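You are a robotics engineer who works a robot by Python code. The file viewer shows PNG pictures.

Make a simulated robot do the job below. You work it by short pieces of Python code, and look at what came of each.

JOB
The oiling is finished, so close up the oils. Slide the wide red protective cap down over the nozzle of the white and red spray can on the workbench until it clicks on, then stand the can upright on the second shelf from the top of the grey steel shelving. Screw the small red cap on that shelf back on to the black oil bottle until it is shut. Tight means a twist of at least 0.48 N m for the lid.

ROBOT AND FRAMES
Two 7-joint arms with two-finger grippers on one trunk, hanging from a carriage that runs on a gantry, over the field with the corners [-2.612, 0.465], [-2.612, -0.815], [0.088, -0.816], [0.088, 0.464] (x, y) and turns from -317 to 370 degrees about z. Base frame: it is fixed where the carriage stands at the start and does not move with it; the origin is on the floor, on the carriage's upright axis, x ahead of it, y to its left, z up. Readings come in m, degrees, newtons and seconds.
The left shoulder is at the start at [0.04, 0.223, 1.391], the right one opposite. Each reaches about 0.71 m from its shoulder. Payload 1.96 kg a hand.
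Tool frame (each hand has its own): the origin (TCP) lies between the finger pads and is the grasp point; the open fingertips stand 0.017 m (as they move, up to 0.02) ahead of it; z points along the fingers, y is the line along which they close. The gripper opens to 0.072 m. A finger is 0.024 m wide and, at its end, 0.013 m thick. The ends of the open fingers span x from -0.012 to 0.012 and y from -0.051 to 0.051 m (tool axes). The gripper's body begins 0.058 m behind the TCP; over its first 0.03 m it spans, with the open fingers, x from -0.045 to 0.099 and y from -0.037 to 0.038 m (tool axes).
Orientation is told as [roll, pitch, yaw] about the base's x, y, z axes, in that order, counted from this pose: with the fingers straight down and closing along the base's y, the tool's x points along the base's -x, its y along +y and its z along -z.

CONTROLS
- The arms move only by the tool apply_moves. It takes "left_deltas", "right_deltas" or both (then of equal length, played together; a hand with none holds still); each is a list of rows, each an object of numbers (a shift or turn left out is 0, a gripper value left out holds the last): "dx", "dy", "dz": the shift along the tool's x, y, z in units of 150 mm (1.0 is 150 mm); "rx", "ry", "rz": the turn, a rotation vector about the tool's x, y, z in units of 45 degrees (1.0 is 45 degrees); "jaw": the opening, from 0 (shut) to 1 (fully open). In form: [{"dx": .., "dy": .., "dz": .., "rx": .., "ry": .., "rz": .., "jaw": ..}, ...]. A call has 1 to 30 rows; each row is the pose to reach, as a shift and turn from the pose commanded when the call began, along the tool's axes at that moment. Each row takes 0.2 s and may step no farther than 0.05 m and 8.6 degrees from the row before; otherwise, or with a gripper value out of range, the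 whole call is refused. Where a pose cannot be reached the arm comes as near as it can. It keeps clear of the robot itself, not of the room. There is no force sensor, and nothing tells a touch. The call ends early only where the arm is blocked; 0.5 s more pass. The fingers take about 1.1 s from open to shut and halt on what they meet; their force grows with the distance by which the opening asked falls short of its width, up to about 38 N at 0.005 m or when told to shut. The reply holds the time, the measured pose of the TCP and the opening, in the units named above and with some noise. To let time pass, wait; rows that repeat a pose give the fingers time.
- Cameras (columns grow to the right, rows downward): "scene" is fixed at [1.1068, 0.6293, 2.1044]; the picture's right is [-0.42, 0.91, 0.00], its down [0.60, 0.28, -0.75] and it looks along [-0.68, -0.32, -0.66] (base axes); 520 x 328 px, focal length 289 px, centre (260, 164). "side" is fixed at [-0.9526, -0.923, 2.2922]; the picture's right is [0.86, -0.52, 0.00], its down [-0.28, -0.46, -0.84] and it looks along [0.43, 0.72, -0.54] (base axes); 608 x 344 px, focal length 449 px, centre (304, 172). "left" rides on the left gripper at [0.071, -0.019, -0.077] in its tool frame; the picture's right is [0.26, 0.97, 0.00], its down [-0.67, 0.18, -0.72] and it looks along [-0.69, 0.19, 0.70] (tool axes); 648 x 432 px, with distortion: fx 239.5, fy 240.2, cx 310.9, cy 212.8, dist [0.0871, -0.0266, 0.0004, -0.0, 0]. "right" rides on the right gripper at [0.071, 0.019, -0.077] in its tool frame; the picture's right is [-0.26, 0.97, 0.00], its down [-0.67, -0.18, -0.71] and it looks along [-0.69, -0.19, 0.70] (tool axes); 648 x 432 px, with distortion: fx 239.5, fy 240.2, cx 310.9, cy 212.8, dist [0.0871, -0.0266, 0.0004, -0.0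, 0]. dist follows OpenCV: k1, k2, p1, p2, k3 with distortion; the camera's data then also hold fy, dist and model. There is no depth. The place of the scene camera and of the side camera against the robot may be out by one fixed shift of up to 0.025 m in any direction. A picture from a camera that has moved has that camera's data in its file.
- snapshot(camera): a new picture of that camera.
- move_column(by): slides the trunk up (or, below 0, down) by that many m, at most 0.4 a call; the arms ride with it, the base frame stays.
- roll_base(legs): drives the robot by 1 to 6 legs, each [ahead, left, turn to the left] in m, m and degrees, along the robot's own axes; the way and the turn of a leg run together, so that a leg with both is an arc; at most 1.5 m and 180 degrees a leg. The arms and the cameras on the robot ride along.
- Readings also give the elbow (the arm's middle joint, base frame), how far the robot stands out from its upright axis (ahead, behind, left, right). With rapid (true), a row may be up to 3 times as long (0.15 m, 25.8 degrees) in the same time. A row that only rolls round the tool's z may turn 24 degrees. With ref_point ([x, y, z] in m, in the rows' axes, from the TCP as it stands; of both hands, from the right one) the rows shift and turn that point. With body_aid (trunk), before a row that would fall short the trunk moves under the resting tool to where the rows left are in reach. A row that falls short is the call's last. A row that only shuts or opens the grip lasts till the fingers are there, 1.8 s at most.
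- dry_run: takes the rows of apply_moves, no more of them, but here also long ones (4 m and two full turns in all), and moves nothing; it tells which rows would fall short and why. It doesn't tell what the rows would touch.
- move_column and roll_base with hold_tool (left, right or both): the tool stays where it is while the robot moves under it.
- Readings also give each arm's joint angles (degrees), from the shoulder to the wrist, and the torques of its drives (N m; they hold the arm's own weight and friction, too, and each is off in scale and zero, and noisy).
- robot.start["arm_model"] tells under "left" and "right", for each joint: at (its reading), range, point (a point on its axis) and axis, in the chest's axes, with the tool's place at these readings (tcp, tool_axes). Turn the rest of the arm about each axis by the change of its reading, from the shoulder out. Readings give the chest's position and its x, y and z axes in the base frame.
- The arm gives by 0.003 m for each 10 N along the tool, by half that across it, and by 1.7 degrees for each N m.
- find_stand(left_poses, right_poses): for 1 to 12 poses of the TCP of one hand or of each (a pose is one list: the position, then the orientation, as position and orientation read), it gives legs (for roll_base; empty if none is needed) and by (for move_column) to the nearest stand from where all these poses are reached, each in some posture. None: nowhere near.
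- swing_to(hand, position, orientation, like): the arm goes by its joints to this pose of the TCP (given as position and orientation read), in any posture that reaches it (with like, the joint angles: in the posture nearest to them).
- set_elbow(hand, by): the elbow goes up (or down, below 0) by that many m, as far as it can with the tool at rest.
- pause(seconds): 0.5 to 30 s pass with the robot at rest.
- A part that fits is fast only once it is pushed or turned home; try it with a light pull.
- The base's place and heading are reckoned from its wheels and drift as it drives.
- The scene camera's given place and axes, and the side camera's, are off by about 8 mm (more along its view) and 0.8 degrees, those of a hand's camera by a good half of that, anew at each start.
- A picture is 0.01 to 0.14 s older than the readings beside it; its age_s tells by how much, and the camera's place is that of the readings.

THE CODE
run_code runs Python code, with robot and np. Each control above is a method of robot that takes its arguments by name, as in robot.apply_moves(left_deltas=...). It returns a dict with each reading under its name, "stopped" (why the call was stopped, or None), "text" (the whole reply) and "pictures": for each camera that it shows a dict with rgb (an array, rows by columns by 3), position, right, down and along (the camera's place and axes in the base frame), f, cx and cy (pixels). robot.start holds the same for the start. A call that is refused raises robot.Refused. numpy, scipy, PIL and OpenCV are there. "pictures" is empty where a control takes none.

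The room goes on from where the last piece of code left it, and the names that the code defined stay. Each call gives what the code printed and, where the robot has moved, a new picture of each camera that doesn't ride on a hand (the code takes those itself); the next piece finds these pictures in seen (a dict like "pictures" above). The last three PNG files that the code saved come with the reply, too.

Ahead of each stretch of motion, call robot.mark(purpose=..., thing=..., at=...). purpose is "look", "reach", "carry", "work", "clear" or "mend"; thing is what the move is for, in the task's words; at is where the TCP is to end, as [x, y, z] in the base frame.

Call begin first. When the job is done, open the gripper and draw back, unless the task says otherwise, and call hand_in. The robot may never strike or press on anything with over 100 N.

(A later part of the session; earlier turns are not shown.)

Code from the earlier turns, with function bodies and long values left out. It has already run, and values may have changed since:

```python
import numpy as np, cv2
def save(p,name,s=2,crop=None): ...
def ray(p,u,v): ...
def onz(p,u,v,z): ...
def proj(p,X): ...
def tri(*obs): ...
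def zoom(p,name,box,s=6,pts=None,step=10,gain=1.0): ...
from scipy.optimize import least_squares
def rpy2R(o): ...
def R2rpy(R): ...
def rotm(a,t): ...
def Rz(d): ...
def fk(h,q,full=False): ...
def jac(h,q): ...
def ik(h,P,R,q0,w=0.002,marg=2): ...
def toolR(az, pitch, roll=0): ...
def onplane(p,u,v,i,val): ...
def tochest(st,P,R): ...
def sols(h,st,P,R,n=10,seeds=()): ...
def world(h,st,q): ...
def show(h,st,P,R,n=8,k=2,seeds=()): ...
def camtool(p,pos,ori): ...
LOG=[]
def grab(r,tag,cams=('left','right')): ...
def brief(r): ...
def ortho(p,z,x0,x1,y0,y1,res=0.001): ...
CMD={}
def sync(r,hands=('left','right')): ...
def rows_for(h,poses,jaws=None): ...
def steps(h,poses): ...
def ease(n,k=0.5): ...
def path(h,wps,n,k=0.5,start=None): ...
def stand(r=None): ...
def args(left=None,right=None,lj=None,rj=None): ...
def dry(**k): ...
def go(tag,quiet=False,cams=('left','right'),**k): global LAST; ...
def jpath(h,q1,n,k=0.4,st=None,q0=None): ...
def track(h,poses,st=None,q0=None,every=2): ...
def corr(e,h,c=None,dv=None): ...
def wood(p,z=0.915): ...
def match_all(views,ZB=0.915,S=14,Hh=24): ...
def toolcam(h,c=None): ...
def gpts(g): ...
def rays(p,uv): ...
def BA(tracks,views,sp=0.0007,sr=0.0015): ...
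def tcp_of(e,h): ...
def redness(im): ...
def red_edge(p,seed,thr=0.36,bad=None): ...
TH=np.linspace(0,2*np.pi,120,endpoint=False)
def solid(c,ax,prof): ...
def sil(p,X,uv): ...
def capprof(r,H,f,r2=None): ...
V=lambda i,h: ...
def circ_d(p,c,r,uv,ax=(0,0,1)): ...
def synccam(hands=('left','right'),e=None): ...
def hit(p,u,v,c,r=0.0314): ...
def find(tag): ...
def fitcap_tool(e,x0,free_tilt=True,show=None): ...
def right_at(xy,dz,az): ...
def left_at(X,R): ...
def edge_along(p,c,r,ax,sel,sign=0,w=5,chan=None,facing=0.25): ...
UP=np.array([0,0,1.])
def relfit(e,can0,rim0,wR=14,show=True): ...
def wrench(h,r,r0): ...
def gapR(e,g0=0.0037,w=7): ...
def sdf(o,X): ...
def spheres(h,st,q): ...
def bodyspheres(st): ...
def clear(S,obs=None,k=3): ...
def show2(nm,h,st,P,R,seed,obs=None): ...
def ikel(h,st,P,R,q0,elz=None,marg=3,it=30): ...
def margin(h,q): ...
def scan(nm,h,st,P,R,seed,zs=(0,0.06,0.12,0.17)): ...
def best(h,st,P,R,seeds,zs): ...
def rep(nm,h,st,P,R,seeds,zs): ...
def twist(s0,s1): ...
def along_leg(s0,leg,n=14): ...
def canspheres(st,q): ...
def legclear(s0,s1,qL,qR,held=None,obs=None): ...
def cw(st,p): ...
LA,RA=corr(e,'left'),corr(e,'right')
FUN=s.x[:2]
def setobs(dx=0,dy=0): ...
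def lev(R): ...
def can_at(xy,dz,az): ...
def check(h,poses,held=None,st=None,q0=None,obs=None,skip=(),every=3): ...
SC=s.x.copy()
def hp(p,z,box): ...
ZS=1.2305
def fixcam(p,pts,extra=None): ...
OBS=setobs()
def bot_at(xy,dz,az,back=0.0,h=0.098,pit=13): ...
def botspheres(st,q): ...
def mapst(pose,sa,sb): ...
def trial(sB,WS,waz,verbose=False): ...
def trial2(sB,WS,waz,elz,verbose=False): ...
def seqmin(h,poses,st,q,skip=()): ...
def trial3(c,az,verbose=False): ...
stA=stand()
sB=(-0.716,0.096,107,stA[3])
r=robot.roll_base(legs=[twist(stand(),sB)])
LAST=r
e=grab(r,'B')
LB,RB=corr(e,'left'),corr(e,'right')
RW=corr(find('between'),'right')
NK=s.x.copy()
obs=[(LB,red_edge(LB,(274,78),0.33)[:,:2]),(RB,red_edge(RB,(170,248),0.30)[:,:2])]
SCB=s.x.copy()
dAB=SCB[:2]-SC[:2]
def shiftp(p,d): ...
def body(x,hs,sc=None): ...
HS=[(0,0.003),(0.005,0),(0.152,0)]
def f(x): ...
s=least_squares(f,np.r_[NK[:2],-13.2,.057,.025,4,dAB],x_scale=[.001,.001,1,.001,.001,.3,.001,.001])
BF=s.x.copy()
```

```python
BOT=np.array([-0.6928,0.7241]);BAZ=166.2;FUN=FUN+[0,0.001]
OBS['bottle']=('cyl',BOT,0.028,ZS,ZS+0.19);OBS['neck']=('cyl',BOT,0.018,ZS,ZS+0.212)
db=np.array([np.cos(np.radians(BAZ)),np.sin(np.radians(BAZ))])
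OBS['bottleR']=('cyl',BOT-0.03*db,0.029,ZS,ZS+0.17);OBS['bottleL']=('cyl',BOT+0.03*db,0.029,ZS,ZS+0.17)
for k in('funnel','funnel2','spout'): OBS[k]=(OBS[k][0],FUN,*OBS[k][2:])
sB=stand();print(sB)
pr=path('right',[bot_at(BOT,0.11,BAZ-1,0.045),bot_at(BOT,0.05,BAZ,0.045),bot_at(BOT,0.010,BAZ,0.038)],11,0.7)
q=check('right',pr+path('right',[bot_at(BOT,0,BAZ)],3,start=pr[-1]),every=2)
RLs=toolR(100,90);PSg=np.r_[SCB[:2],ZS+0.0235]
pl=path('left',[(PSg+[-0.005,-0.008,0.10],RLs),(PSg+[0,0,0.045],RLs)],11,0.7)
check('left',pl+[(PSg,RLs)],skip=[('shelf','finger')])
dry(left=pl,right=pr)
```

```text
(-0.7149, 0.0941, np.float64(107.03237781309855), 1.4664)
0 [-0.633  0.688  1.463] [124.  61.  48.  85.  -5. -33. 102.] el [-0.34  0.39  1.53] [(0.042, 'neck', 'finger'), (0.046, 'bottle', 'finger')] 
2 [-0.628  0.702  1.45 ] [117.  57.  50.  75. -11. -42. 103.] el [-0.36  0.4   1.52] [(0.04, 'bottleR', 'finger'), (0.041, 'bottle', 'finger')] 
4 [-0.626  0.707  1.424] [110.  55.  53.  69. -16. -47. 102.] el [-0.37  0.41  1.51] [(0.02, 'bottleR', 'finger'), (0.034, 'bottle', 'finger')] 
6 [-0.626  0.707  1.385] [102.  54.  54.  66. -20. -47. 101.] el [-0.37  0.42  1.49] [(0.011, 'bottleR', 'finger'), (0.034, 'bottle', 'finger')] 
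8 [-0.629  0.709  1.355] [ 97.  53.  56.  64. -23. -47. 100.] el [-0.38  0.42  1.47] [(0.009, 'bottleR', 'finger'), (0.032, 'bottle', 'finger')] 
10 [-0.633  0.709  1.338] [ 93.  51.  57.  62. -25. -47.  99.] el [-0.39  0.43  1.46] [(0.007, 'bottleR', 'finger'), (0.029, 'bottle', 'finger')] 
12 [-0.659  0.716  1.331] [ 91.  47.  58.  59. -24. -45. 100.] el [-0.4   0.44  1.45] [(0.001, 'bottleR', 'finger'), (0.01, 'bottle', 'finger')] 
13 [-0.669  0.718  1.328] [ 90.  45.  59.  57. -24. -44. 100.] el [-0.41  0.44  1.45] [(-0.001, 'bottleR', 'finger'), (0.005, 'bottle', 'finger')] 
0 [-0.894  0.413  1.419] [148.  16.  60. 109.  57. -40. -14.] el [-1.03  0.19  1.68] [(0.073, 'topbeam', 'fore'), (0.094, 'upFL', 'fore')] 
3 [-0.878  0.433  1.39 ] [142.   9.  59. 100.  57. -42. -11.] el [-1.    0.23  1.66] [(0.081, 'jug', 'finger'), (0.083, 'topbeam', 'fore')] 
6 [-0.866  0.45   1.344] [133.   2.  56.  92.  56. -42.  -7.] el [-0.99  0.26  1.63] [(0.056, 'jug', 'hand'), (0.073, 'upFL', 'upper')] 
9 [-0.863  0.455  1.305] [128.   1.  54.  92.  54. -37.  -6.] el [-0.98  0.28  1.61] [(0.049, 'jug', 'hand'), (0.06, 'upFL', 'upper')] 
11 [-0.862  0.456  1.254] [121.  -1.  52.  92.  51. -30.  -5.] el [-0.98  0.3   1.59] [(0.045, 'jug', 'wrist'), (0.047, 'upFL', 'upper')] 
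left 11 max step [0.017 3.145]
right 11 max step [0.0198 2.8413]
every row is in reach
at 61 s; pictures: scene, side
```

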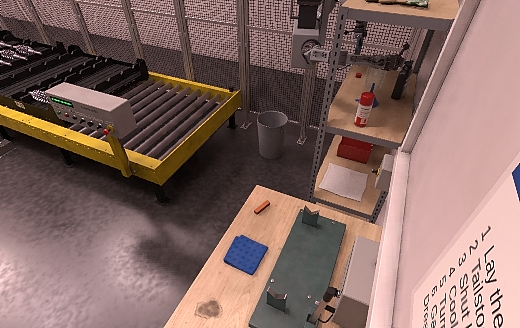

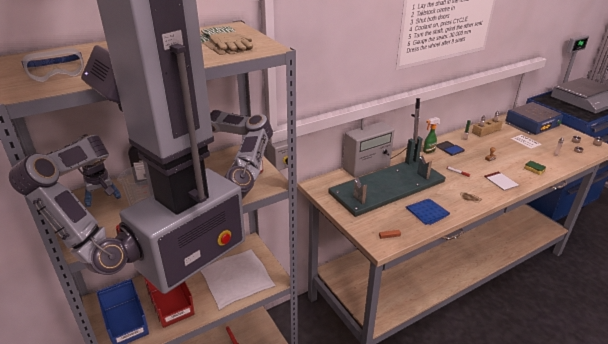

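```python
pr=path('right',[bot_at(BOT,0.11,BAZ-1,0.052),bot_at(BOT,0.05,BAZ,0.058),bot_at(BOT,0.012,BAZ,0.054)],11,0.7)
OB2={k:v for k,v in OBS.items() if not k.startswith('bottle') and k!='neck'}
q=check('right',pr+path('right',[bot_at(BOT,0,BAZ)],3,start=pr[-1]),obs=OB2,every=3)
robot.mark(purpose='reach',thing='black oil bottle (right hand) and small red cap (left hand)',at=[float(v) for v in bot_at(BOT,0,BAZ)[0]])
e=go('Bpre',left=pl,right=pr,lj=[0.85]*11)
pR,pL=corr(e,'right'),corr(e,'left')
zoom(pR,'a.png',(140,0,520,350),3,step=20,gain=1.6,pts=proj(pR,np.r_[body(BF,HS),solid(NK[:3],UP,[(0,NK[3])])]))
zoom(pL,'b.png',(170,40,450,300),4,step=20,gain=1.4,pts=proj(pL,solid(SCB[:3],UP,[(0,SCB[3]),(SCB[4],SCB[3]-.001)])))
```

```text
0 [-0.632  0.688  1.463] [124.  61.  48.  85.  -5. -33. 102.] el [-0.34  0.39  1.53] [(0.049, 'upFR', 'upper'), (0.082, 'jug', 'finger')] 
3 [-0.62   0.705  1.44 ] [113.  56.  52.  71. -14. -47. 103.] el [-0.36  0.41  1.51] [(0.066, 'wall', 'finger'), (0.068, 'upFR', 'upper')] 
6 [-0.613  0.705  1.386] [103.  56.  53.  67. -20. -49. 100.] el [-0.37  0.41  1.49] [(0.046, 'can', 'fore'), (0.066, 'wall', 'finger')] 
9 [-0.616  0.705  1.347] [ 95.  54.  56.  64. -24. -48.  99.] el [-0.37  0.42  1.47] [(0.042, 'can', 'fore'), (0.052, 'funnel2', 'hand')] 
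12 [-0.654  0.715  1.332] [ 91.  48.  58.  59. -24. -45. 100.] el [-0.4   0.43  1.46] [(0.035, 'spout', 'fore'), (0.039, 'funnel2', 'fore')] 
13 [-0.669  0.718  1.328] [ 90.  45.  59.  57. -24. -45. 100.] el [-0.41  0.44  1.45] [(0.025, 'spout', 'fore'), (0.03, 'funnel2', 'fore')] 
stopped : None
time : 64.0
left_position : [-0.8611, 0.4544, 1.2972]
left_orientation : [0.1, 0.0, 99.7]
left_finger_gap : 0.0608
left_joint angles : [127.3, 0.0, 53.6, 92.3, 52.4, -36.0, -5.0]
left_joint torques : [16.22, 2.45, 3.46, -3.1, 0.01, 0.13, -0.09]
left_elbow : [-0.984, 0.2802, 1.6109]
right_position : [-0.6171, 0.7038, 1.3427]
right_orientation : [-0.6, 77.0, -14.1]
right_finger_gap : 0.0717
right_joint angles : [94.3, 54.2, 56.4, 63.5, -24.0, -48.7, 98.6]
right_joint torques : [13.23, -1.31, 4.87, -1.48, -1.72, 0.15, 0.01]
right_elbow : [-0.3736, 0.4198, 1.4631]
robot x, y, heading : [-0.7141, 0.0931, 107.1]
chest position : [-0.7154, 0.0943, 1.466]
left meas-cmd mm [ 1.3 -1.1 -1.8] deg [-0.02  0.1  -0.3 ]
right meas-cmd mm [-0.  -1.7  2.2] deg [-0.13  0.03  0.28]
at 64 s; pictures: scene, side, a.png, b.png
```

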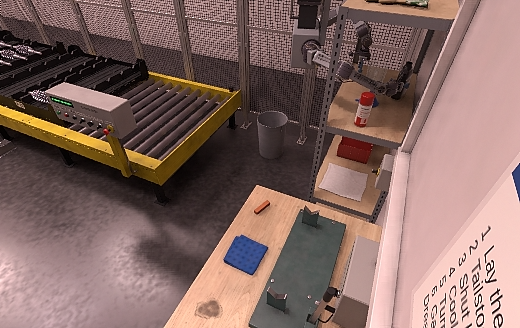

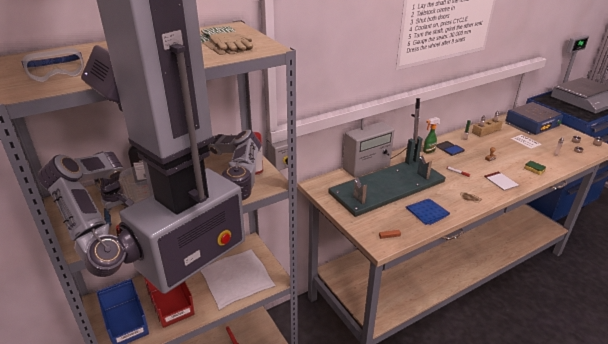

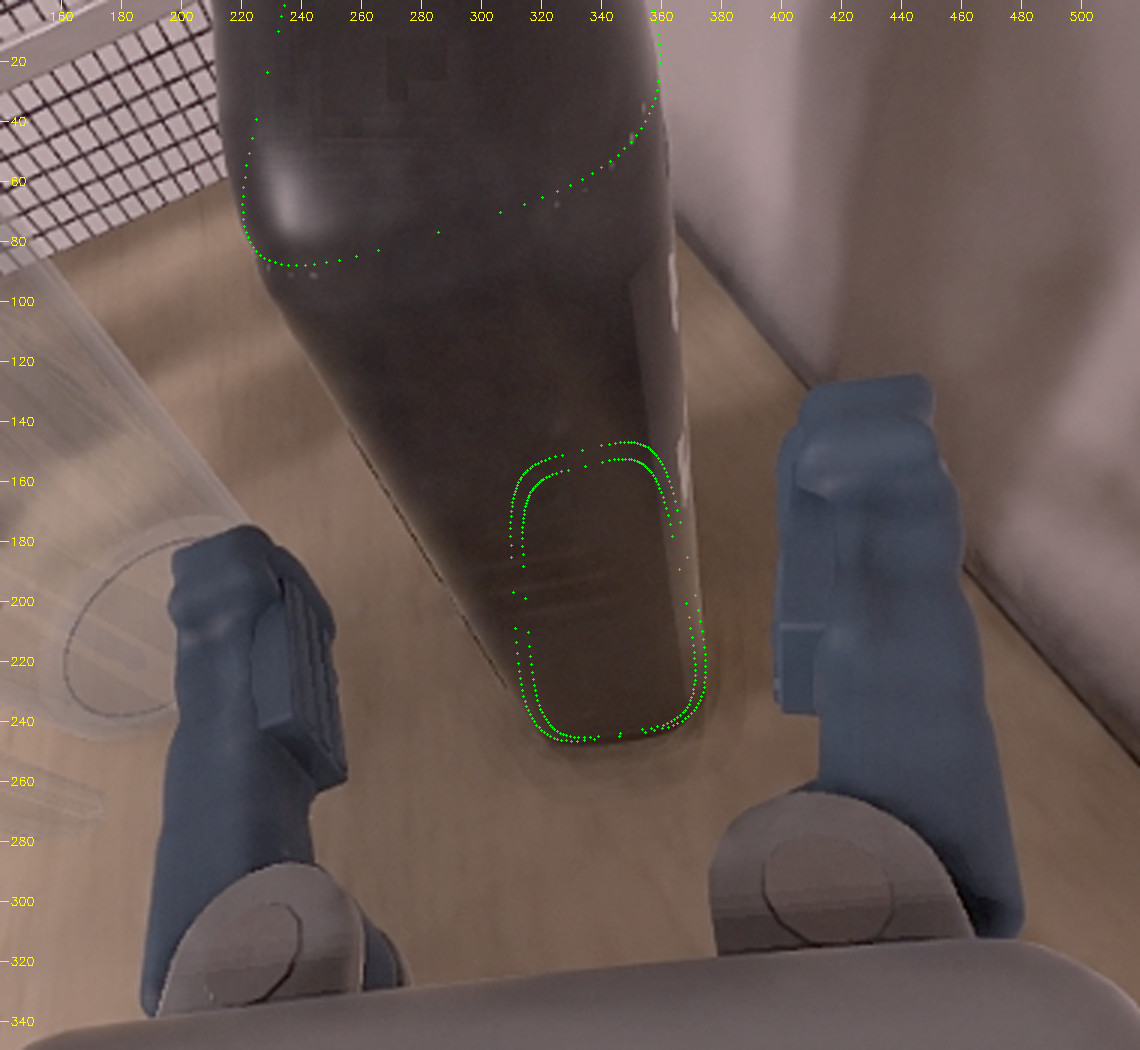

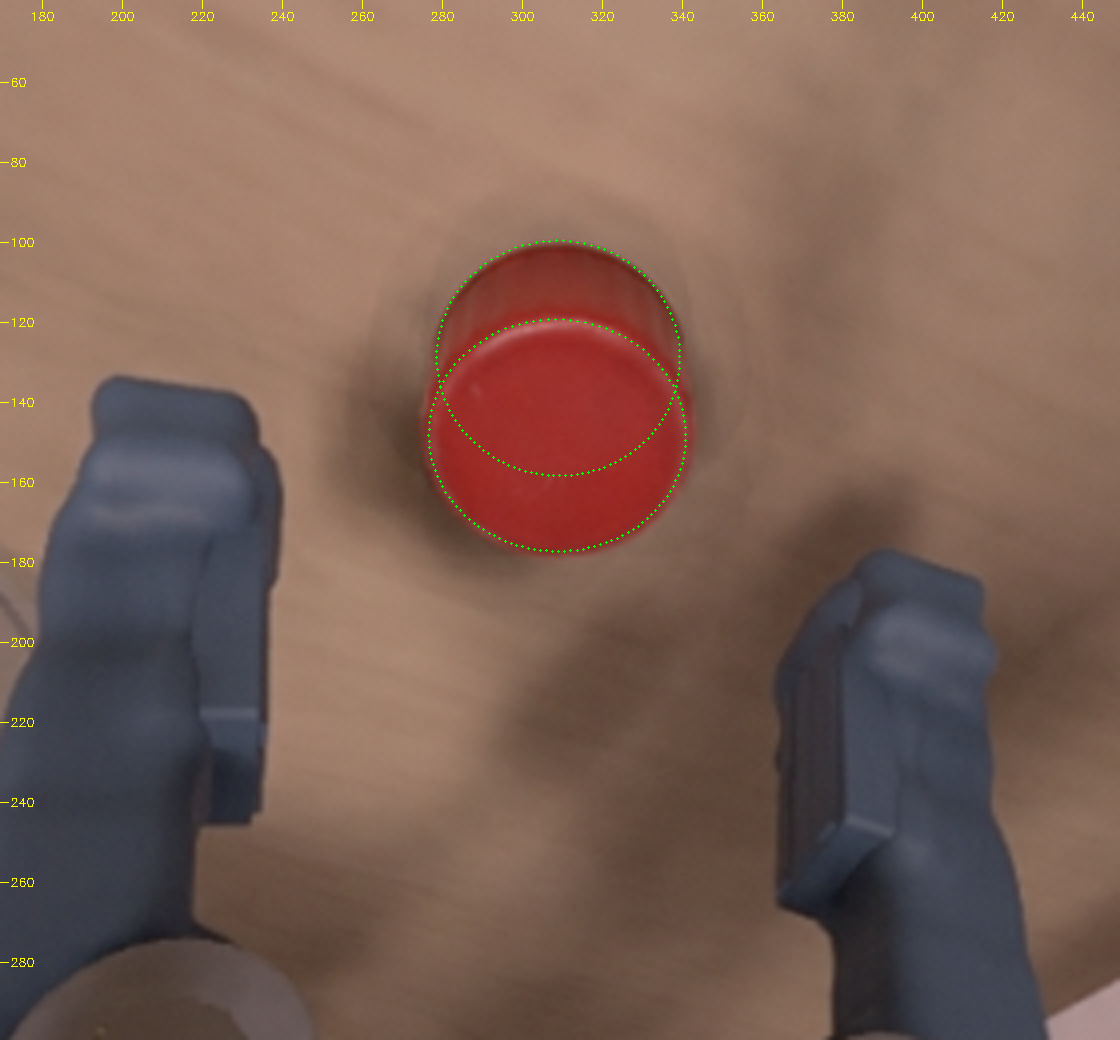

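```python
E=red_edge(pL,(309,150),0.33)[:,:2]
s=least_squares(lambda x:sil(pL,solid(np.r_[x[:2],ZS],UP,capprof(x[2],x[3],0.0015)),E),[*SCB[:2],.0192,.022],loss='soft_l1',f_scale=.3,x_scale=.001);print('cap',s.x.round(4),np.median(np.abs(s.fun)));SCP=s.x.copy()
for h in('left','right'): print(h,tcp_of(e,h)[0].round(4),e['r'][h+'_position'],CMD[h][0].round(4))
P,R=tcp_of(e,'left');CMD['left']=(P*0.75+0.25*np.array(e['r']['left_position']),CMD['left'][1])
P,R=tcp_of(e,'right');CMD['right']=(P*0.75+0.25*np.array(e['r']['right_position']),CMD['right'][1])
HB=0.105
PSg=np.r_[SCP[:2],ZS+0.0232]
pl=path('left',[(PSg+[0,0,0.02],RLs),(PSg,RLs)],8,0.8)
pr=path('right',[bot_at(BOT,0.003,BAZ,0.03,h=HB),bot_at(BOT,0,BAZ,0.001,h=HB)],8,0.8)
e=go('Bat',left=pl,right=pr,lj=[0.85]*8)
pR,pL=corr(e,'right'),corr(e,'left')
zoom(pR,'a.png',(100,0,520,350),3,step=20,gain=1.6,pts=proj(pR,np.r_[body(BF,HS),solid(NK[:3],UP,[(0,NK[3])])]))
zoom(pL,'b.png',(170,80,450,320),4,step=20,gain=1.4,pts=proj(pL,solid(np.r_[SCP[:2],ZS],UP,[(0,SCP[2]),(SCP[3],SCP[2]-.001)])))
for h,X in(('left',np.r_[SCP[:2],ZS]),('right',np.r_[BOT,ZS+HB])):
    P,R=tcp_of(e,h);print(h,P.round(4),'thing in tool',(R.T@(X-P)).round(4))
```

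```text
cap [-0.8625  0.4553  0.019   0.023 ] 0.17874337084323194
left [-0.862   0.455   1.2981] [-0.8611, 0.4544, 1.2972] [-0.8624  0.4555  1.299 ]
right [-0.6162  0.7043  1.3418] [-0.6171, 0.7038, 1.3427] [-0.6171  0.7055  1.3405]
stopped : None
time : 66.0
left_position : [-0.8624, 0.4553, 1.2543]
left_orientation : [0.1, 0.0, 99.7]
left_finger_gap : 0.0608
left_joint angles : [121.6, -1.0, 51.0, 92.0, 49.5, -30.3, -4.3]
left_joint torques : [17.17, 2.65, 3.17, -2.5, -0.02, 0.11, -0.07]
left_elbow : [-0.9833, 0.2947, 1.5897]
right_position : [-0.6672, 0.7187, 1.3359]
right_orientation : [-0.9, 76.9, -14.2]
right_finger_gap : 0.0717
right_joint angles : [90.6, 45.4, 59.7, 57.5, -23.1, -45.3, 99.7]
right_joint torques : [14.64, 0.02, 4.6, -1.81, -1.72, 0.14, 0.0]
right_elbow : [-0.409, 0.4396, 1.4533]
robot x, y, heading : [-0.7141, 0.0931, 107.1]
chest position : [-0.7154, 0.0943, 1.466]
left meas-cmd mm [0.1 0.  0.6] deg [-0.02  0.1  -0.3 ]
right meas-cmd mm [1.3 0.6 0.4] deg [-0.22 -0.05  0.48]
left [-0.863   0.4551  1.2548] thing in tool [-0.0001 -0.0005  0.0243]
right [-0.6687  0.7198  1.3355] thing in tool [ 0.0055 -0.0014  0.0238]
at 66 s; pictures: scene, side, a.png, b.png
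```

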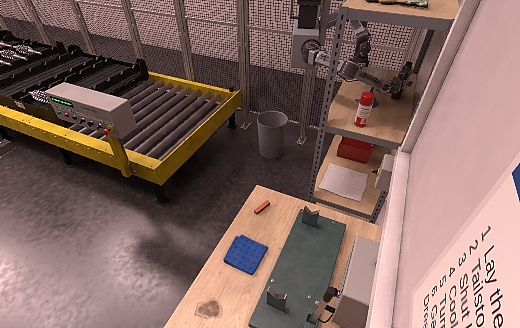

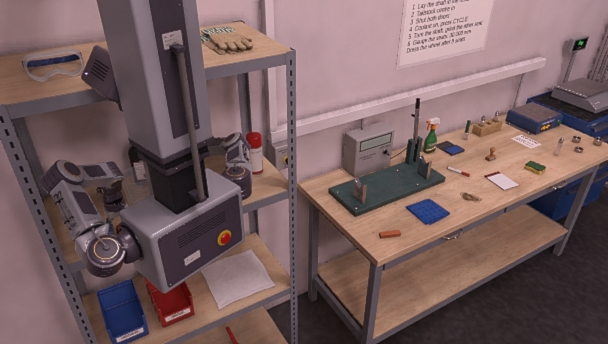

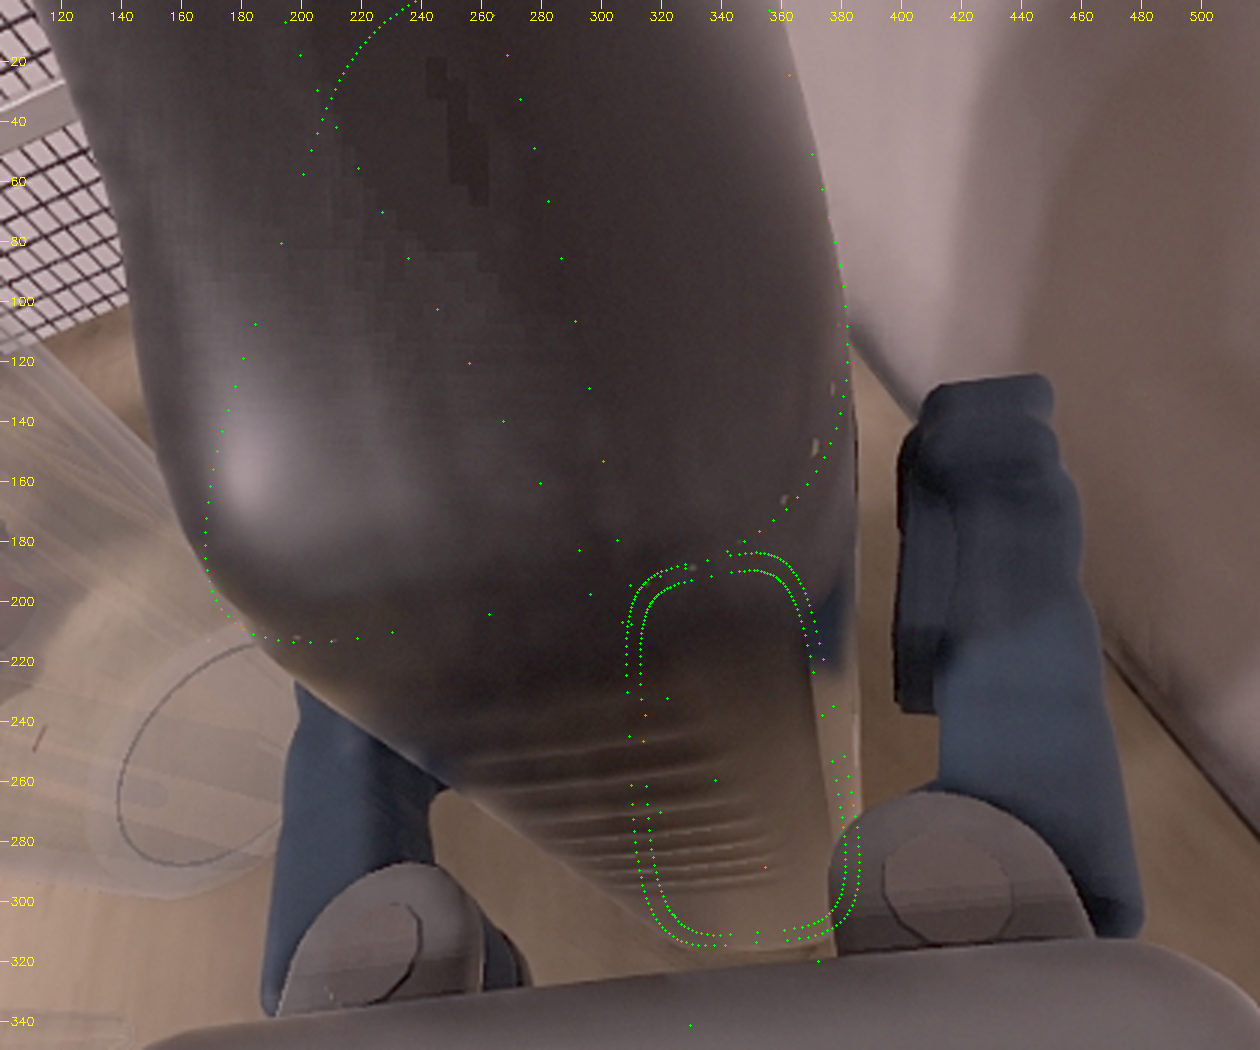

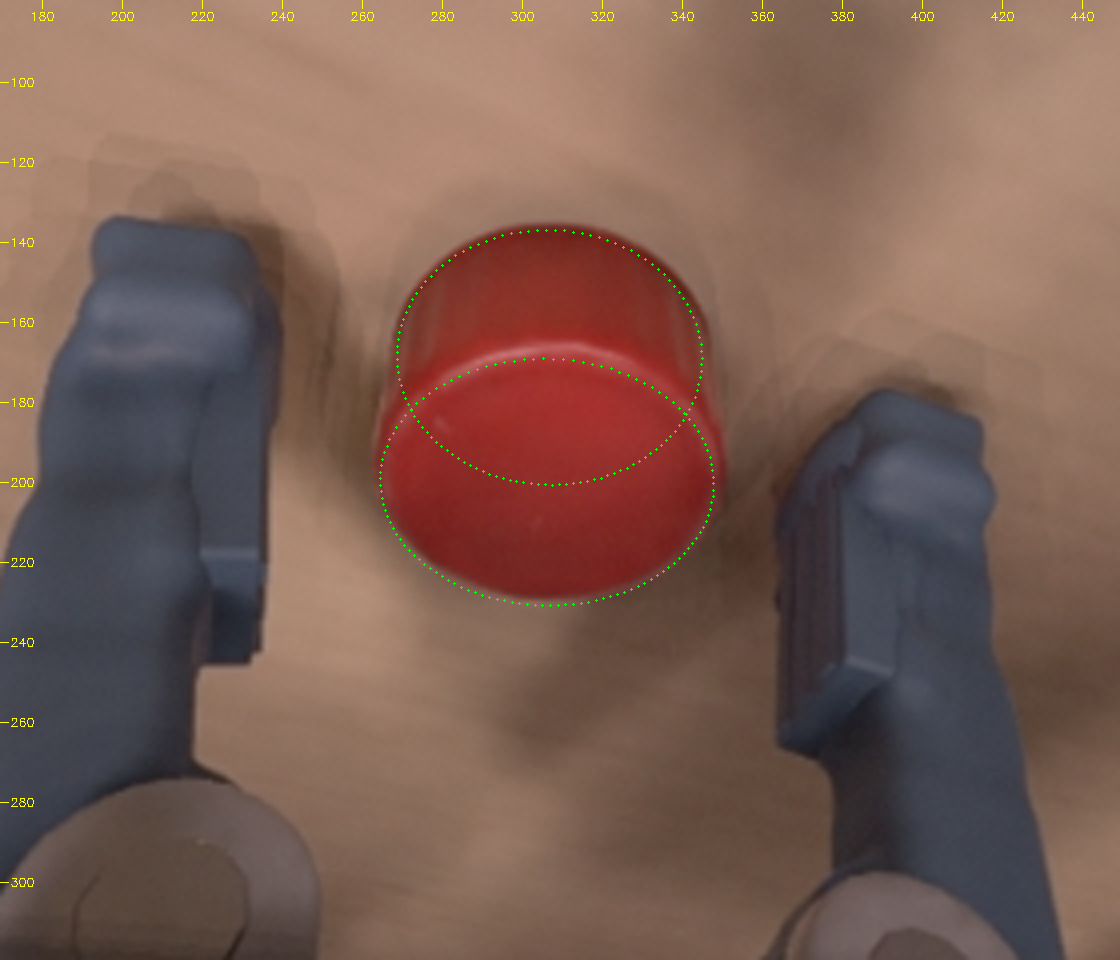

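```python
e=go('Bgrip',left=[CMD['left']],right=[CMD['right']],lj=[0],rj=[0])
pR,pL=corr(e,'right'),corr(e,'left')
zoom(pR,'a.png',(100,0,520,350),3,step=20,gain=1.6,pts=proj(pR,np.r_[body(BF,HS)]))
zoom(pL,'b.png',(170,80,450,320),4,step=20,gain=1.4,pts=proj(pL,solid(np.r_[SCP[:2],ZS],UP,[(0,SCP[2]),(SCP[3],SCP[2]-.001)])))
```

```text
stopped : None
time : 67.4
left_position : [-0.8624, 0.4551, 1.2542]
left_orientation : [0.1, 0.0, 99.7]
left_finger_gap : 0.0396
left_joint angles : [121.6, -1.0, 51.0, 92.1, 49.5, -30.3, -4.3]
left_joint torques : [17.01, 2.43, 3.0, -2.38, 0.0, 0.06, -0.12]
left_elbow : [-0.9833, 0.2947, 1.5897]
right_position : [-0.6672, 0.7187, 1.3359]
right_orientation : [-0.7, 77.0, -14.3]
right_finger_gap : 0.0611
right_joint angles : [90.7, 45.5, 59.6, 57.8, -23.0, -45.0, 99.7]
right_joint torques : [14.78, -0.44, 4.51, -1.94, -1.67, 0.07, 0.02]
right_elbow : [-0.409, 0.4396, 1.4533]
robot x, y, heading : [-0.7141, 0.0931, 107.1]
chest position : [-0.7154, 0.0943, 1.466]
left meas-cmd mm [ 0.1 -0.2  0.5] deg [-0.02  0.1  -0.3 ]
right meas-cmd mm [1.3 0.6 0.4] deg [-0.15  0.04  0.18]
at 67 s; pictures: scene, side, a.png, b.png
```

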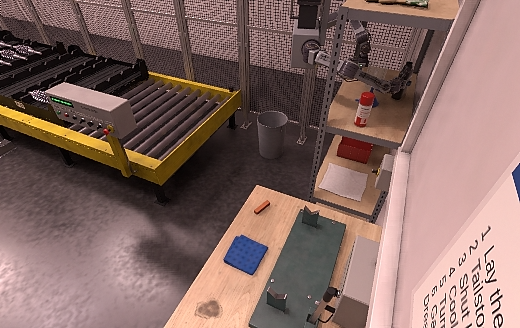

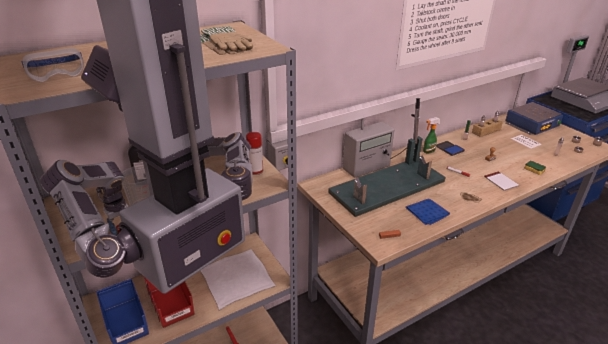

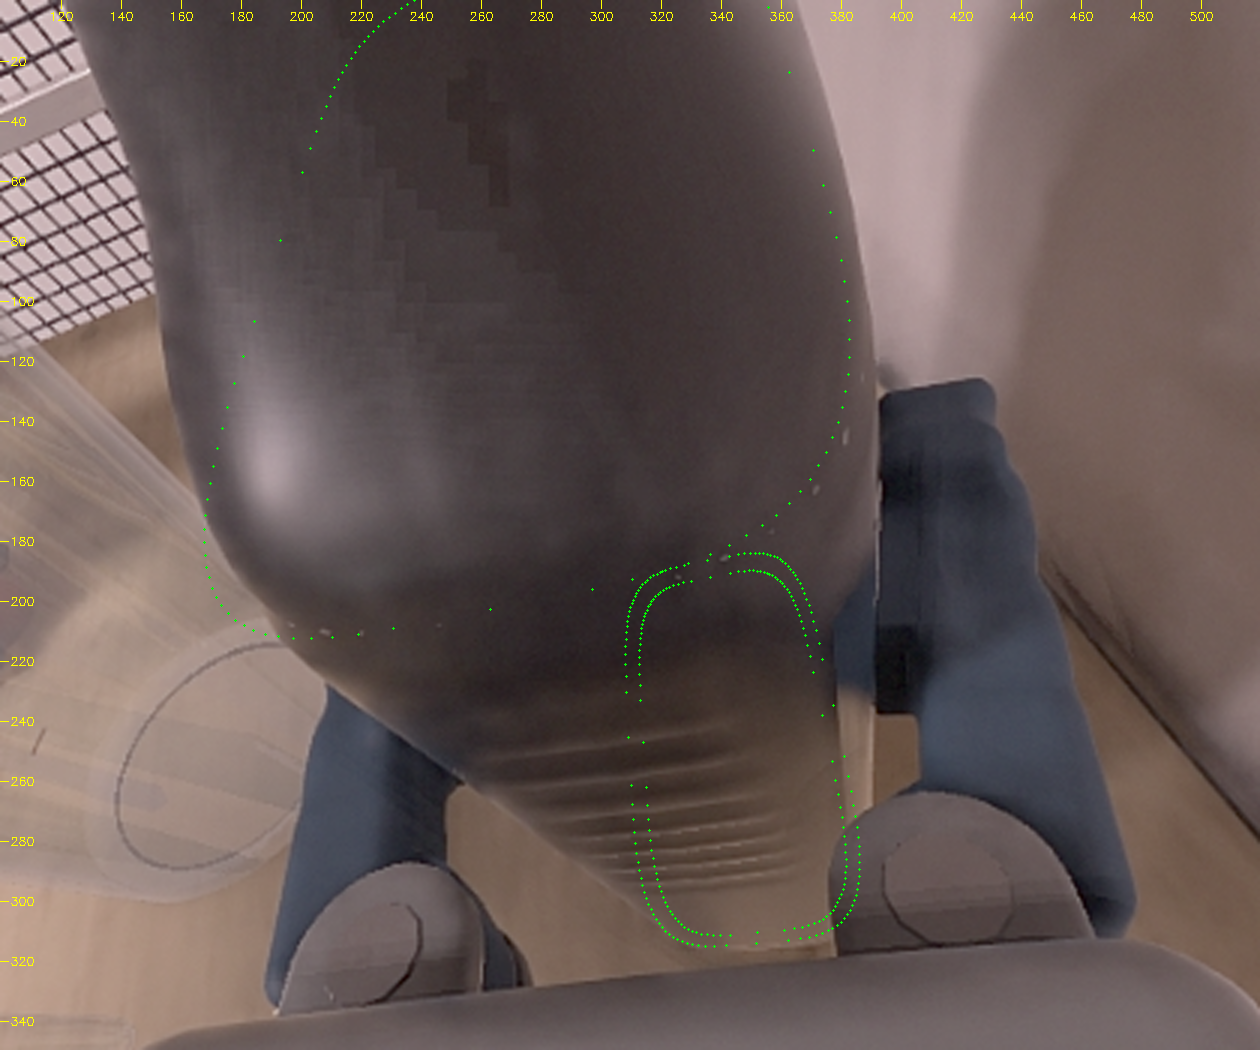

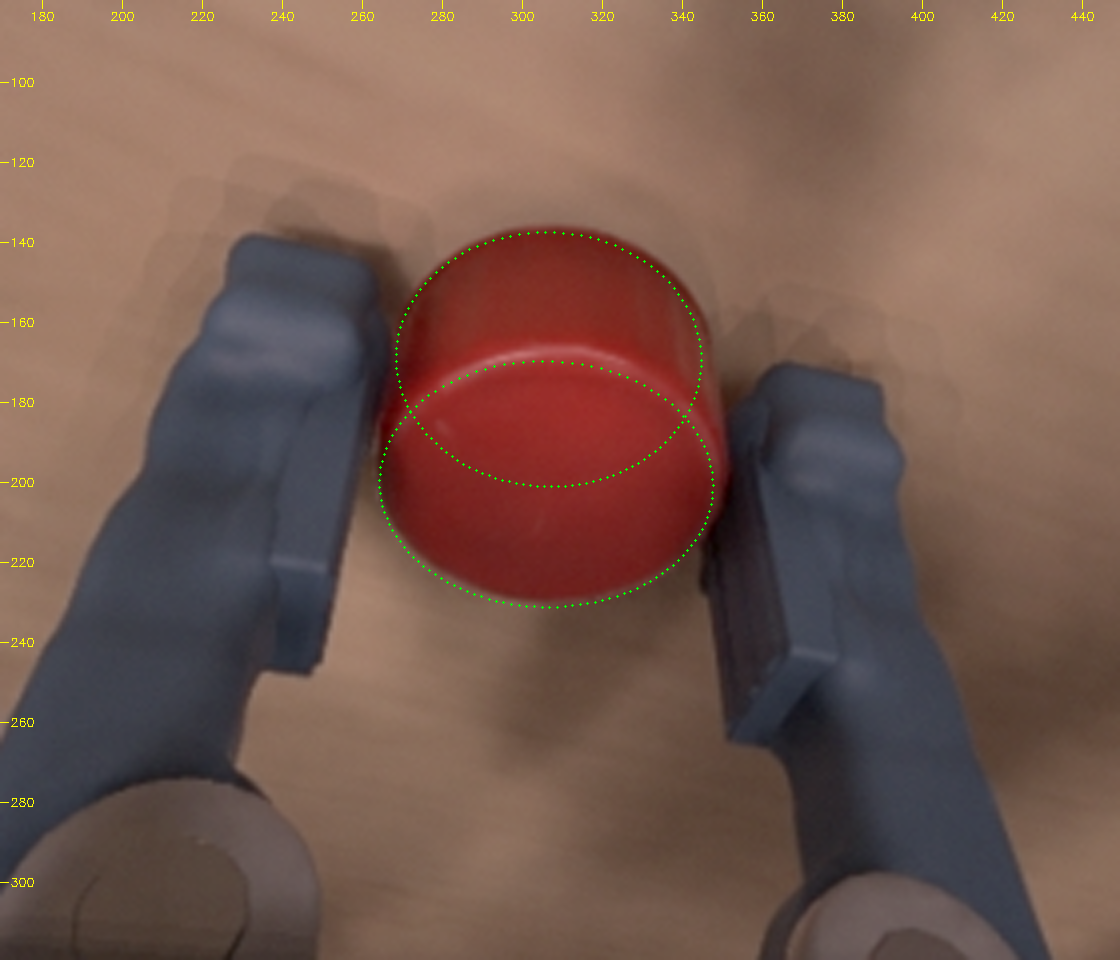

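```python
P,R=tcp_of(e,'right')
# bottle in the right tool frame (closing centred it by about 2 mm)
bt=R.T@(np.r_[BOT,ZS]-P);bt[1]=0.0003;BOTT=(bt,R.T@UP);print('bottle base in tool',bt.round(4),BOTT[1].round(4))
RRb=CMD['right'][1].copy();PRb=CMD['right'][0].copy()
def bot2(xy,dz,az):
    Q=Rz(az-BAZ);return np.r_[xy,ZS+dz]+Q@(PRb-np.r_[BOT,ZS]),Q@RRb
def botspheres(st,q):
    P,R=fk('right',q);P=Rz(st[2])@P+[st[0],st[1],st[3]];R=Rz(st[2])@R;d=R[:,2]*[1,1,0];d/=np.linalg.norm(d);c=P+R@BOTT[0]
    return [(c+d*u+[0,0,z],.029,'held') for u in(-.03,0,.03) for z in(.022,.08,.14)]+[(c+[0,0,.195],.018,'held')]
OB2={k:v for k,v in OBS.items() if not k.startswith('bottle') and k!='neck'}
WS=np.array([-0.872,0.447]);WAZ=168
lift=[bot2(BOT,d,BAZ) for d in(0.003,0.010,0.020,0.03)]
n=28
carry=path('right',[bot2(BOT+[0,-0.003],0.12,BAZ),bot2(BOT+[-0.008,-0.03],0.185,BAZ),bot2(BOT+[-0.05,-0.12],0.205,BAZ+1),bot2(WS+[0.035,0.035],0.205,WAZ),bot2(WS+[0.005,-0.002],0.16,WAZ),bot2(WS,0.08,WAZ),bot2(WS,0.012,WAZ)],n,0.55,start=lift[-1])
llift=[(PSg+[0,0,d],RLs) for d in(0.003,0.012,0.026,0.04)]
PW=np.array([-0.915,0.29,1.43]);AZ0=280
m=22;pp=path('left',[(PSg+[-0.01,-0.03,0.11],RLs),(PW+[0.012,0.04,-0.02],RLs),(PW,RLs)],14,0.6,start=llift[-1]);pp+=[pp[-1]]*(n-14)
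az=100+(AZ0-100)*np.clip(ease(25,0.25),0,1);az=np.r_[az,[AZ0]*(n-25)]
lcarry=[(p[0],toolR(a,90)) for p,a in zip(pp,az)]
def both(pl,pr,every=3,qL=None,qR=None,held=botspheres,obs=None):
    st=stand();qL=np.array(LAST['left_joint angles']) if qL is None else qL;qR=np.array(LAST['right_joint angles']) if qR is None else qR
    for i,(a,b) in enumerate(zip(pl,pr)):
        qL,e1_=ikel('left',st,*a,qL,None,1);qR,e2_=ikel('right',st,*b,qR,None,1)
        SL=spheres('left',st,qL);SR=spheres('right',st,qR)+(held(st,qR) if held else [])
        d=min((round(float(np.linalg.norm(u[0]-v[0])-u[1]-v[1]),3),u[2],v[2]) for u in SL for v in SR)
        if i%every==0 or i==len(pl)-1 or max(e1_,e2_)>.002:
            print(i,'L',qL.round(0).astype(int),[c for c in clear(SL,obs or OB2) if c[1]!='shelf'][0],'R',qR.round(0).astype(int),[c for c in clear(SR,obs or OB2) if c[1]!='shelf'][0],d,'ERR' if max(e1_,e2_)>.002 else '')
    return qL,qR
qL,qR=both(llift+lcarry,lift+carry,2)
print(steps('left',llift+lcarry),steps('right',lift+carry))
```

```text
bottle base in tool [-0.0966  0.0003  0.0475] [ 0.9744 -0.003  -0.2249]
0 L [122  -1  51  92  50 -31  -4] (0.046, 'jug', 'wrist') R [ 92  46  59  59 -23 -44 100] (0.028, 'spout', 'fore') (0.225, 'hand', 'finger') 
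2 L [125   0  52  92  51 -34  -4] (0.048, 'jug', 'wrist') R [ 95  47  58  61 -21 -44 100] (0.034, 'spout', 'fore') (0.225, 'hand', 'finger') 
4 L [128   1  55  93  54 -36   0] (0.051, 'jug', 'finger') R [ 99  48  57  62 -19 -44 101] (0.045, 'spout', 'fore') (0.228, 'hand', 'finger') 
6 L [131   3  58  94  58 -38  11] (0.055, 'jug', 'finger') R [103  48  57  64 -17 -45 103] (0.053, 'wall', 'finger') (0.239, 'hand', 'finger') 
8 L [134   8  63  98  63 -40  24] (0.068, 'upFL', 'fore') R [109  49  56  65 -13 -46 104] (0.054, 'wall', 'finger') (0.255, 'hand', 'finger') 
10 L [137  14  68 106  68 -41  40] (0.074, 'upFL', 'fore') R [117  49  55  68  -9 -46 107] (0.063, 'wall', 'finger') (0.258, 'cam', 'upper') 
12 L [140  23  74 117  72 -42  59] (0.087, 'upFL', 'fore') R [125  51  54  76  -5 -42 108] (0.053, 'jug', 'held') (0.256, 'cam', 'upper') 
14 L [143  29  78 125  74 -46  78] (0.102, 'topbeam', 'fore') R [134  55  52  92   0 -33 109] (0.025, 'jug', 'held') (0.243, 'cam', 'finger') 
16 L [145  33  82 129  76 -49  96] (0.108, 'upFL', 'wrist') R [139  57  53 106   3 -23 112] (0.024, 'jug', 'held') (0.189, 'cam', 'finger') 
18 L [145  34  84 131  77 -51 113] (0.109, 'upFL', 'wrist') R [141  55  55 116   5 -12 116] (0.024, 'jug', 'held') (0.125, 'cam', 'finger') 
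20 L [145  34  84 131  78 -51 129] (0.109, 'upFL', 'finger') R [142  49  58 123   6  -2 122] (0.034, 'jug', 'held') (0.067, 'cam', 'finger') 
22 L [144  34  85 130  79 -50 144] (0.107, 'upFL', 'finger') R [140  43  60 129   5  10 125] (0.058, 'jug', 'held') (0.021, 'cam', 'finger') 
24 L [143  34  86 130  79 -50 158] (0.109, 'upFL', 'wrist') R [132  40  58 132  -1  18 118] (0.064, 'jug', 'held') (0.028, 'cam', 'held') 
26 L [143  34  86 130  80 -50 171] (0.098, 'upFL', 'cam') R [123  39  54 132  -8  23 107] (0.046, 'jug', 'finger') (0.05, 'cam', 'held') 
27 L [140  34  90 130  83 -49 171] (0.099, 'upFL', 'cam') R [119  38  53 132 -11  24 102] (0.04, 'jug', 'hand') (0.057, 'cam', 'held') ERR
28 L [139  34  91 130  83 -49 171] (0.101, 'upFL', 'cam') R [115  38  52 131 -14  25  97] (0.038, 'jug', 'hand') (0.061, 'cam', 'held') ERR
29 L [139  34  91 130  83 -49 171] (0.101, 'upFL', 'cam') R [112  37  51 130 -17  25  93] (0.038, 'jug', 'hand') (0.067, 'cam', 'held') ERR
30 L [139  34  91 130  83 -49 171] (0.101, 'upFL', 'cam') R [109  37  50 130 -20  25  90] (0.038, 'jug', 'hand') (0.074, 'cam', 'held') ERR
31 L [139  34  91 130  83 -49 171] (0.101, 'upFL', 'cam') R [107  37  49 129 -22  25  87] (0.038, 'jug', 'hand') (0.08, 'cam', 'held') ERR
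(np.float64(0.023390542108853402), np.float64(8.225573378819147)) (np.float64(0.031474976171397856), np.float64(0.2851165222444446))
at 67 s; pictures: none, as the robot has not moved
```

```python
PW=np.array([-0.925,0.285,1.42]);AZ0=258
pp=[p[0] for p in llift]+[p[0] for p in path('left',[(PSg+[-0.012,-0.035,0.10],RLs),(PW+[0.015,0.04,-0.02],RLs),(PW,RLs)],14,0.6,start=llift[-1])];pp+=[pp[-1]]*(4+n-len(pp))
az=np.r_[100,102,108,115,np.minimum(115+8.4*np.arange(1,n+1),AZ0)]
lall=[(p,toolR(a,90)) for p,a in zip(pp,az)];rall=lift+carry
qL,qR=both(lall,rall,2)
print(steps('left',lall),steps('right',rall))
dry(left=lall[:30],right=rall[:30])
```

```text
0 L [122  -1  51  92  50 -31  -4] (0.046, 'jug', 'wrist') R [ 92  46  59  59 -23 -44 100] (0.028, 'spout', 'fore') (0.225, 'hand', 'finger') 
2 L [124   0  54  92  53 -33   3] (0.048, 'jug', 'finger') R [ 95  47  58  61 -21 -44 100] (0.034, 'spout', 'fore') (0.227, 'hand', 'finger') 
4 L [126   2  57  92  58 -35  16] (0.045, 'jug', 'finger') R [ 99  48  57  62 -19 -44 101] (0.045, 'spout', 'fore') (0.232, 'hand', 'finger') 
6 L [128   5  62  95  63 -35  32] (0.055, 'jug', 'finger') R [103  48  57  64 -17 -45 103] (0.053, 'wall', 'finger') (0.243, 'finger', 'held') 
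8 L [131  10  67 100  68 -37  49] (0.058, 'upFL', 'fore') R [109  49  56  65 -13 -46 104] (0.054, 'wall', 'finger') (0.255, 'cam', 'finger') 
10 L [133  17  73 109  73 -37  68] (0.065, 'upFL', 'fore') R [117  49  55  68  -9 -46 107] (0.063, 'wall', 'finger') (0.261, 'cam', 'finger') 
12 L [135  25  78 120  76 -39  89] (0.081, 'upFL', 'fore') R [125  51  54  76  -5 -42 108] (0.053, 'jug', 'held') (0.26, 'cam', 'finger') 
14 L [138  32  83 128  79 -43 108] (0.1, 'upFL', 'wrist') R [134  55  52  92   0 -33 109] (0.025, 'jug', 'held') (0.229, 'cam', 'finger') 
16 L [140  36  86 132  80 -47 126] (0.102, 'upFL', 'wrist') R [139  57  53 106   3 -23 112] (0.024, 'jug', 'held') (0.188, 'cam', 'finger') 
18 L [141  37  88 133  81 -49 143] (0.101, 'upFL', 'finger') R [141  55  55 116   5 -12 116] (0.024, 'jug', 'held') (0.14, 'cam', 'finger') 
20 L [140  37  88 133  82 -49 160] (0.103, 'upFL', 'wrist') R [142  49  58 123   6  -2 122] (0.034, 'jug', 'held') (0.095, 'cam', 'held') 
22 L [140  37  88 133  82 -49 160] (0.103, 'upFL', 'cam') R [140  43  60 129   5  10 125] (0.058, 'jug', 'held') (0.047, 'cam', 'held') 
24 L [140  37  88 133  82 -49 160] (0.103, 'upFL', 'cam') R [132  40  58 132  -1  18 118] (0.064, 'jug', 'held') (0.037, 'cam', 'held') 
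26 L [140  37  88 133  82 -49 160] (0.103, 'upFL', 'cam') R [123  39  54 132  -8  23 107] (0.046, 'jug', 'finger') (0.047, 'cam', 'held') 
28 L [140  37  88 133  82 -49 160] (0.103, 'upFL', 'cam') R [115  38  52 131 -14  25  97] (0.038, 'jug', 'hand') (0.059, 'cam', 'held') 
30 L [140  37  88 133  82 -49 160] (0.103, 'upFL', 'cam') R [109  37  50 130 -20  25  90] (0.038, 'jug', 'hand') (0.07, 'cam', 'held') 
31 L [140  37  88 133  82 -49 160] (0.103, 'upFL', 'cam') R [107  37  49 129 -22  25  87] (0.038, 'jug', 'hand') (0.076, 'cam', 'held') 
(np.float64(0.022770266019053378), np.float64(8.400000000000038)) (np.float64(0.031474976171397856), np.float64(0.2851165222444446))
left 30 max step [0.0228 8.4   ]
right 30 max step [0.0315 0.2851]
every row is in reach
at 67 s; pictures: scene, side
```

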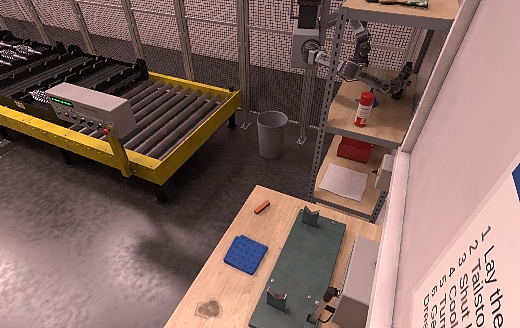

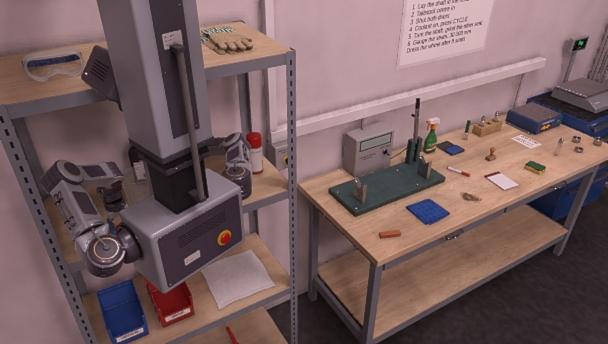

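```python
robot.mark(purpose='carry',thing='black oil bottle, to the front of the shelf where both hands reach it, and its small red cap',at=[float(v) for v in bot2(WS,0,WAZ)[0]])
r0=LOG[-1]['r']
e=go('Blift',left=lall[:3],right=rall[:3],lj=[0]*3,rj=[0]*3)
print(wrench('right',e['r'],r0))
a=find('Bgrip')['right']['rgb'];b=e['right']['rgb']
zoom(b,'a.png',(100,0,520,350),3,step=20,gain=1.6)
g=lambda im:(255*(im.mean(2)/im.mean()/3).clip(0,1)**0.6).astype(np.uint8)
zoom(np.stack([g(a),g(b),g(b)],2),'b.png',(100,0,520,350),3,step=20)
save(e['left'],'c.png',2)
```

```text
stopped : None
time : 68.7
left_position : [-0.8635, 0.454, 1.28]
left_orientation : [0.0, 0.2, 108.0]
left_finger_gap : 0.0396
left_joint angles : [124.4, 0.2, 53.6, 92.1, 52.6, -33.2, 2.7]
left_joint torques : [16.42, 1.99, 3.29, -2.7, -0.01, 0.1, -0.04]
left_elbow : [-0.9851, 0.2868, 1.5989]
right_position : [-0.6668, 0.7188, 1.3568]
right_orientation : [-1.1, 76.7, -14.8]
right_finger_gap : 0.061
right_joint angles : [94.8, 46.6, 58.3, 60.1, -20.8, -44.9, 100.4]
right_joint torques : [18.31, -1.16, 8.04, -3.27, -3.78, 0.33, 0.03]
right_elbow : [-0.4045, 0.4376, 1.4682]
robot x, y, heading : [-0.7141, 0.0931, 107.1]
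chest position : [-0.7154, 0.0938, 1.466]
left meas-cmd mm [-1.  -1.3  0.3] deg [-0.19 -0.06  0.  ]
right meas-cmd mm [1.7 0.7 1.3] deg [-0.32 -0.23  0.07]
(array([-0.5, 13.1,  2.7]), array([-0.04,  2.21,  2.34]), array([ 3.53, -0.72,  3.53, -1.33, -2.11,  0.26,  0.01]))
at 69 s; pictures: scene, side, a.png, b.png, c.png
```

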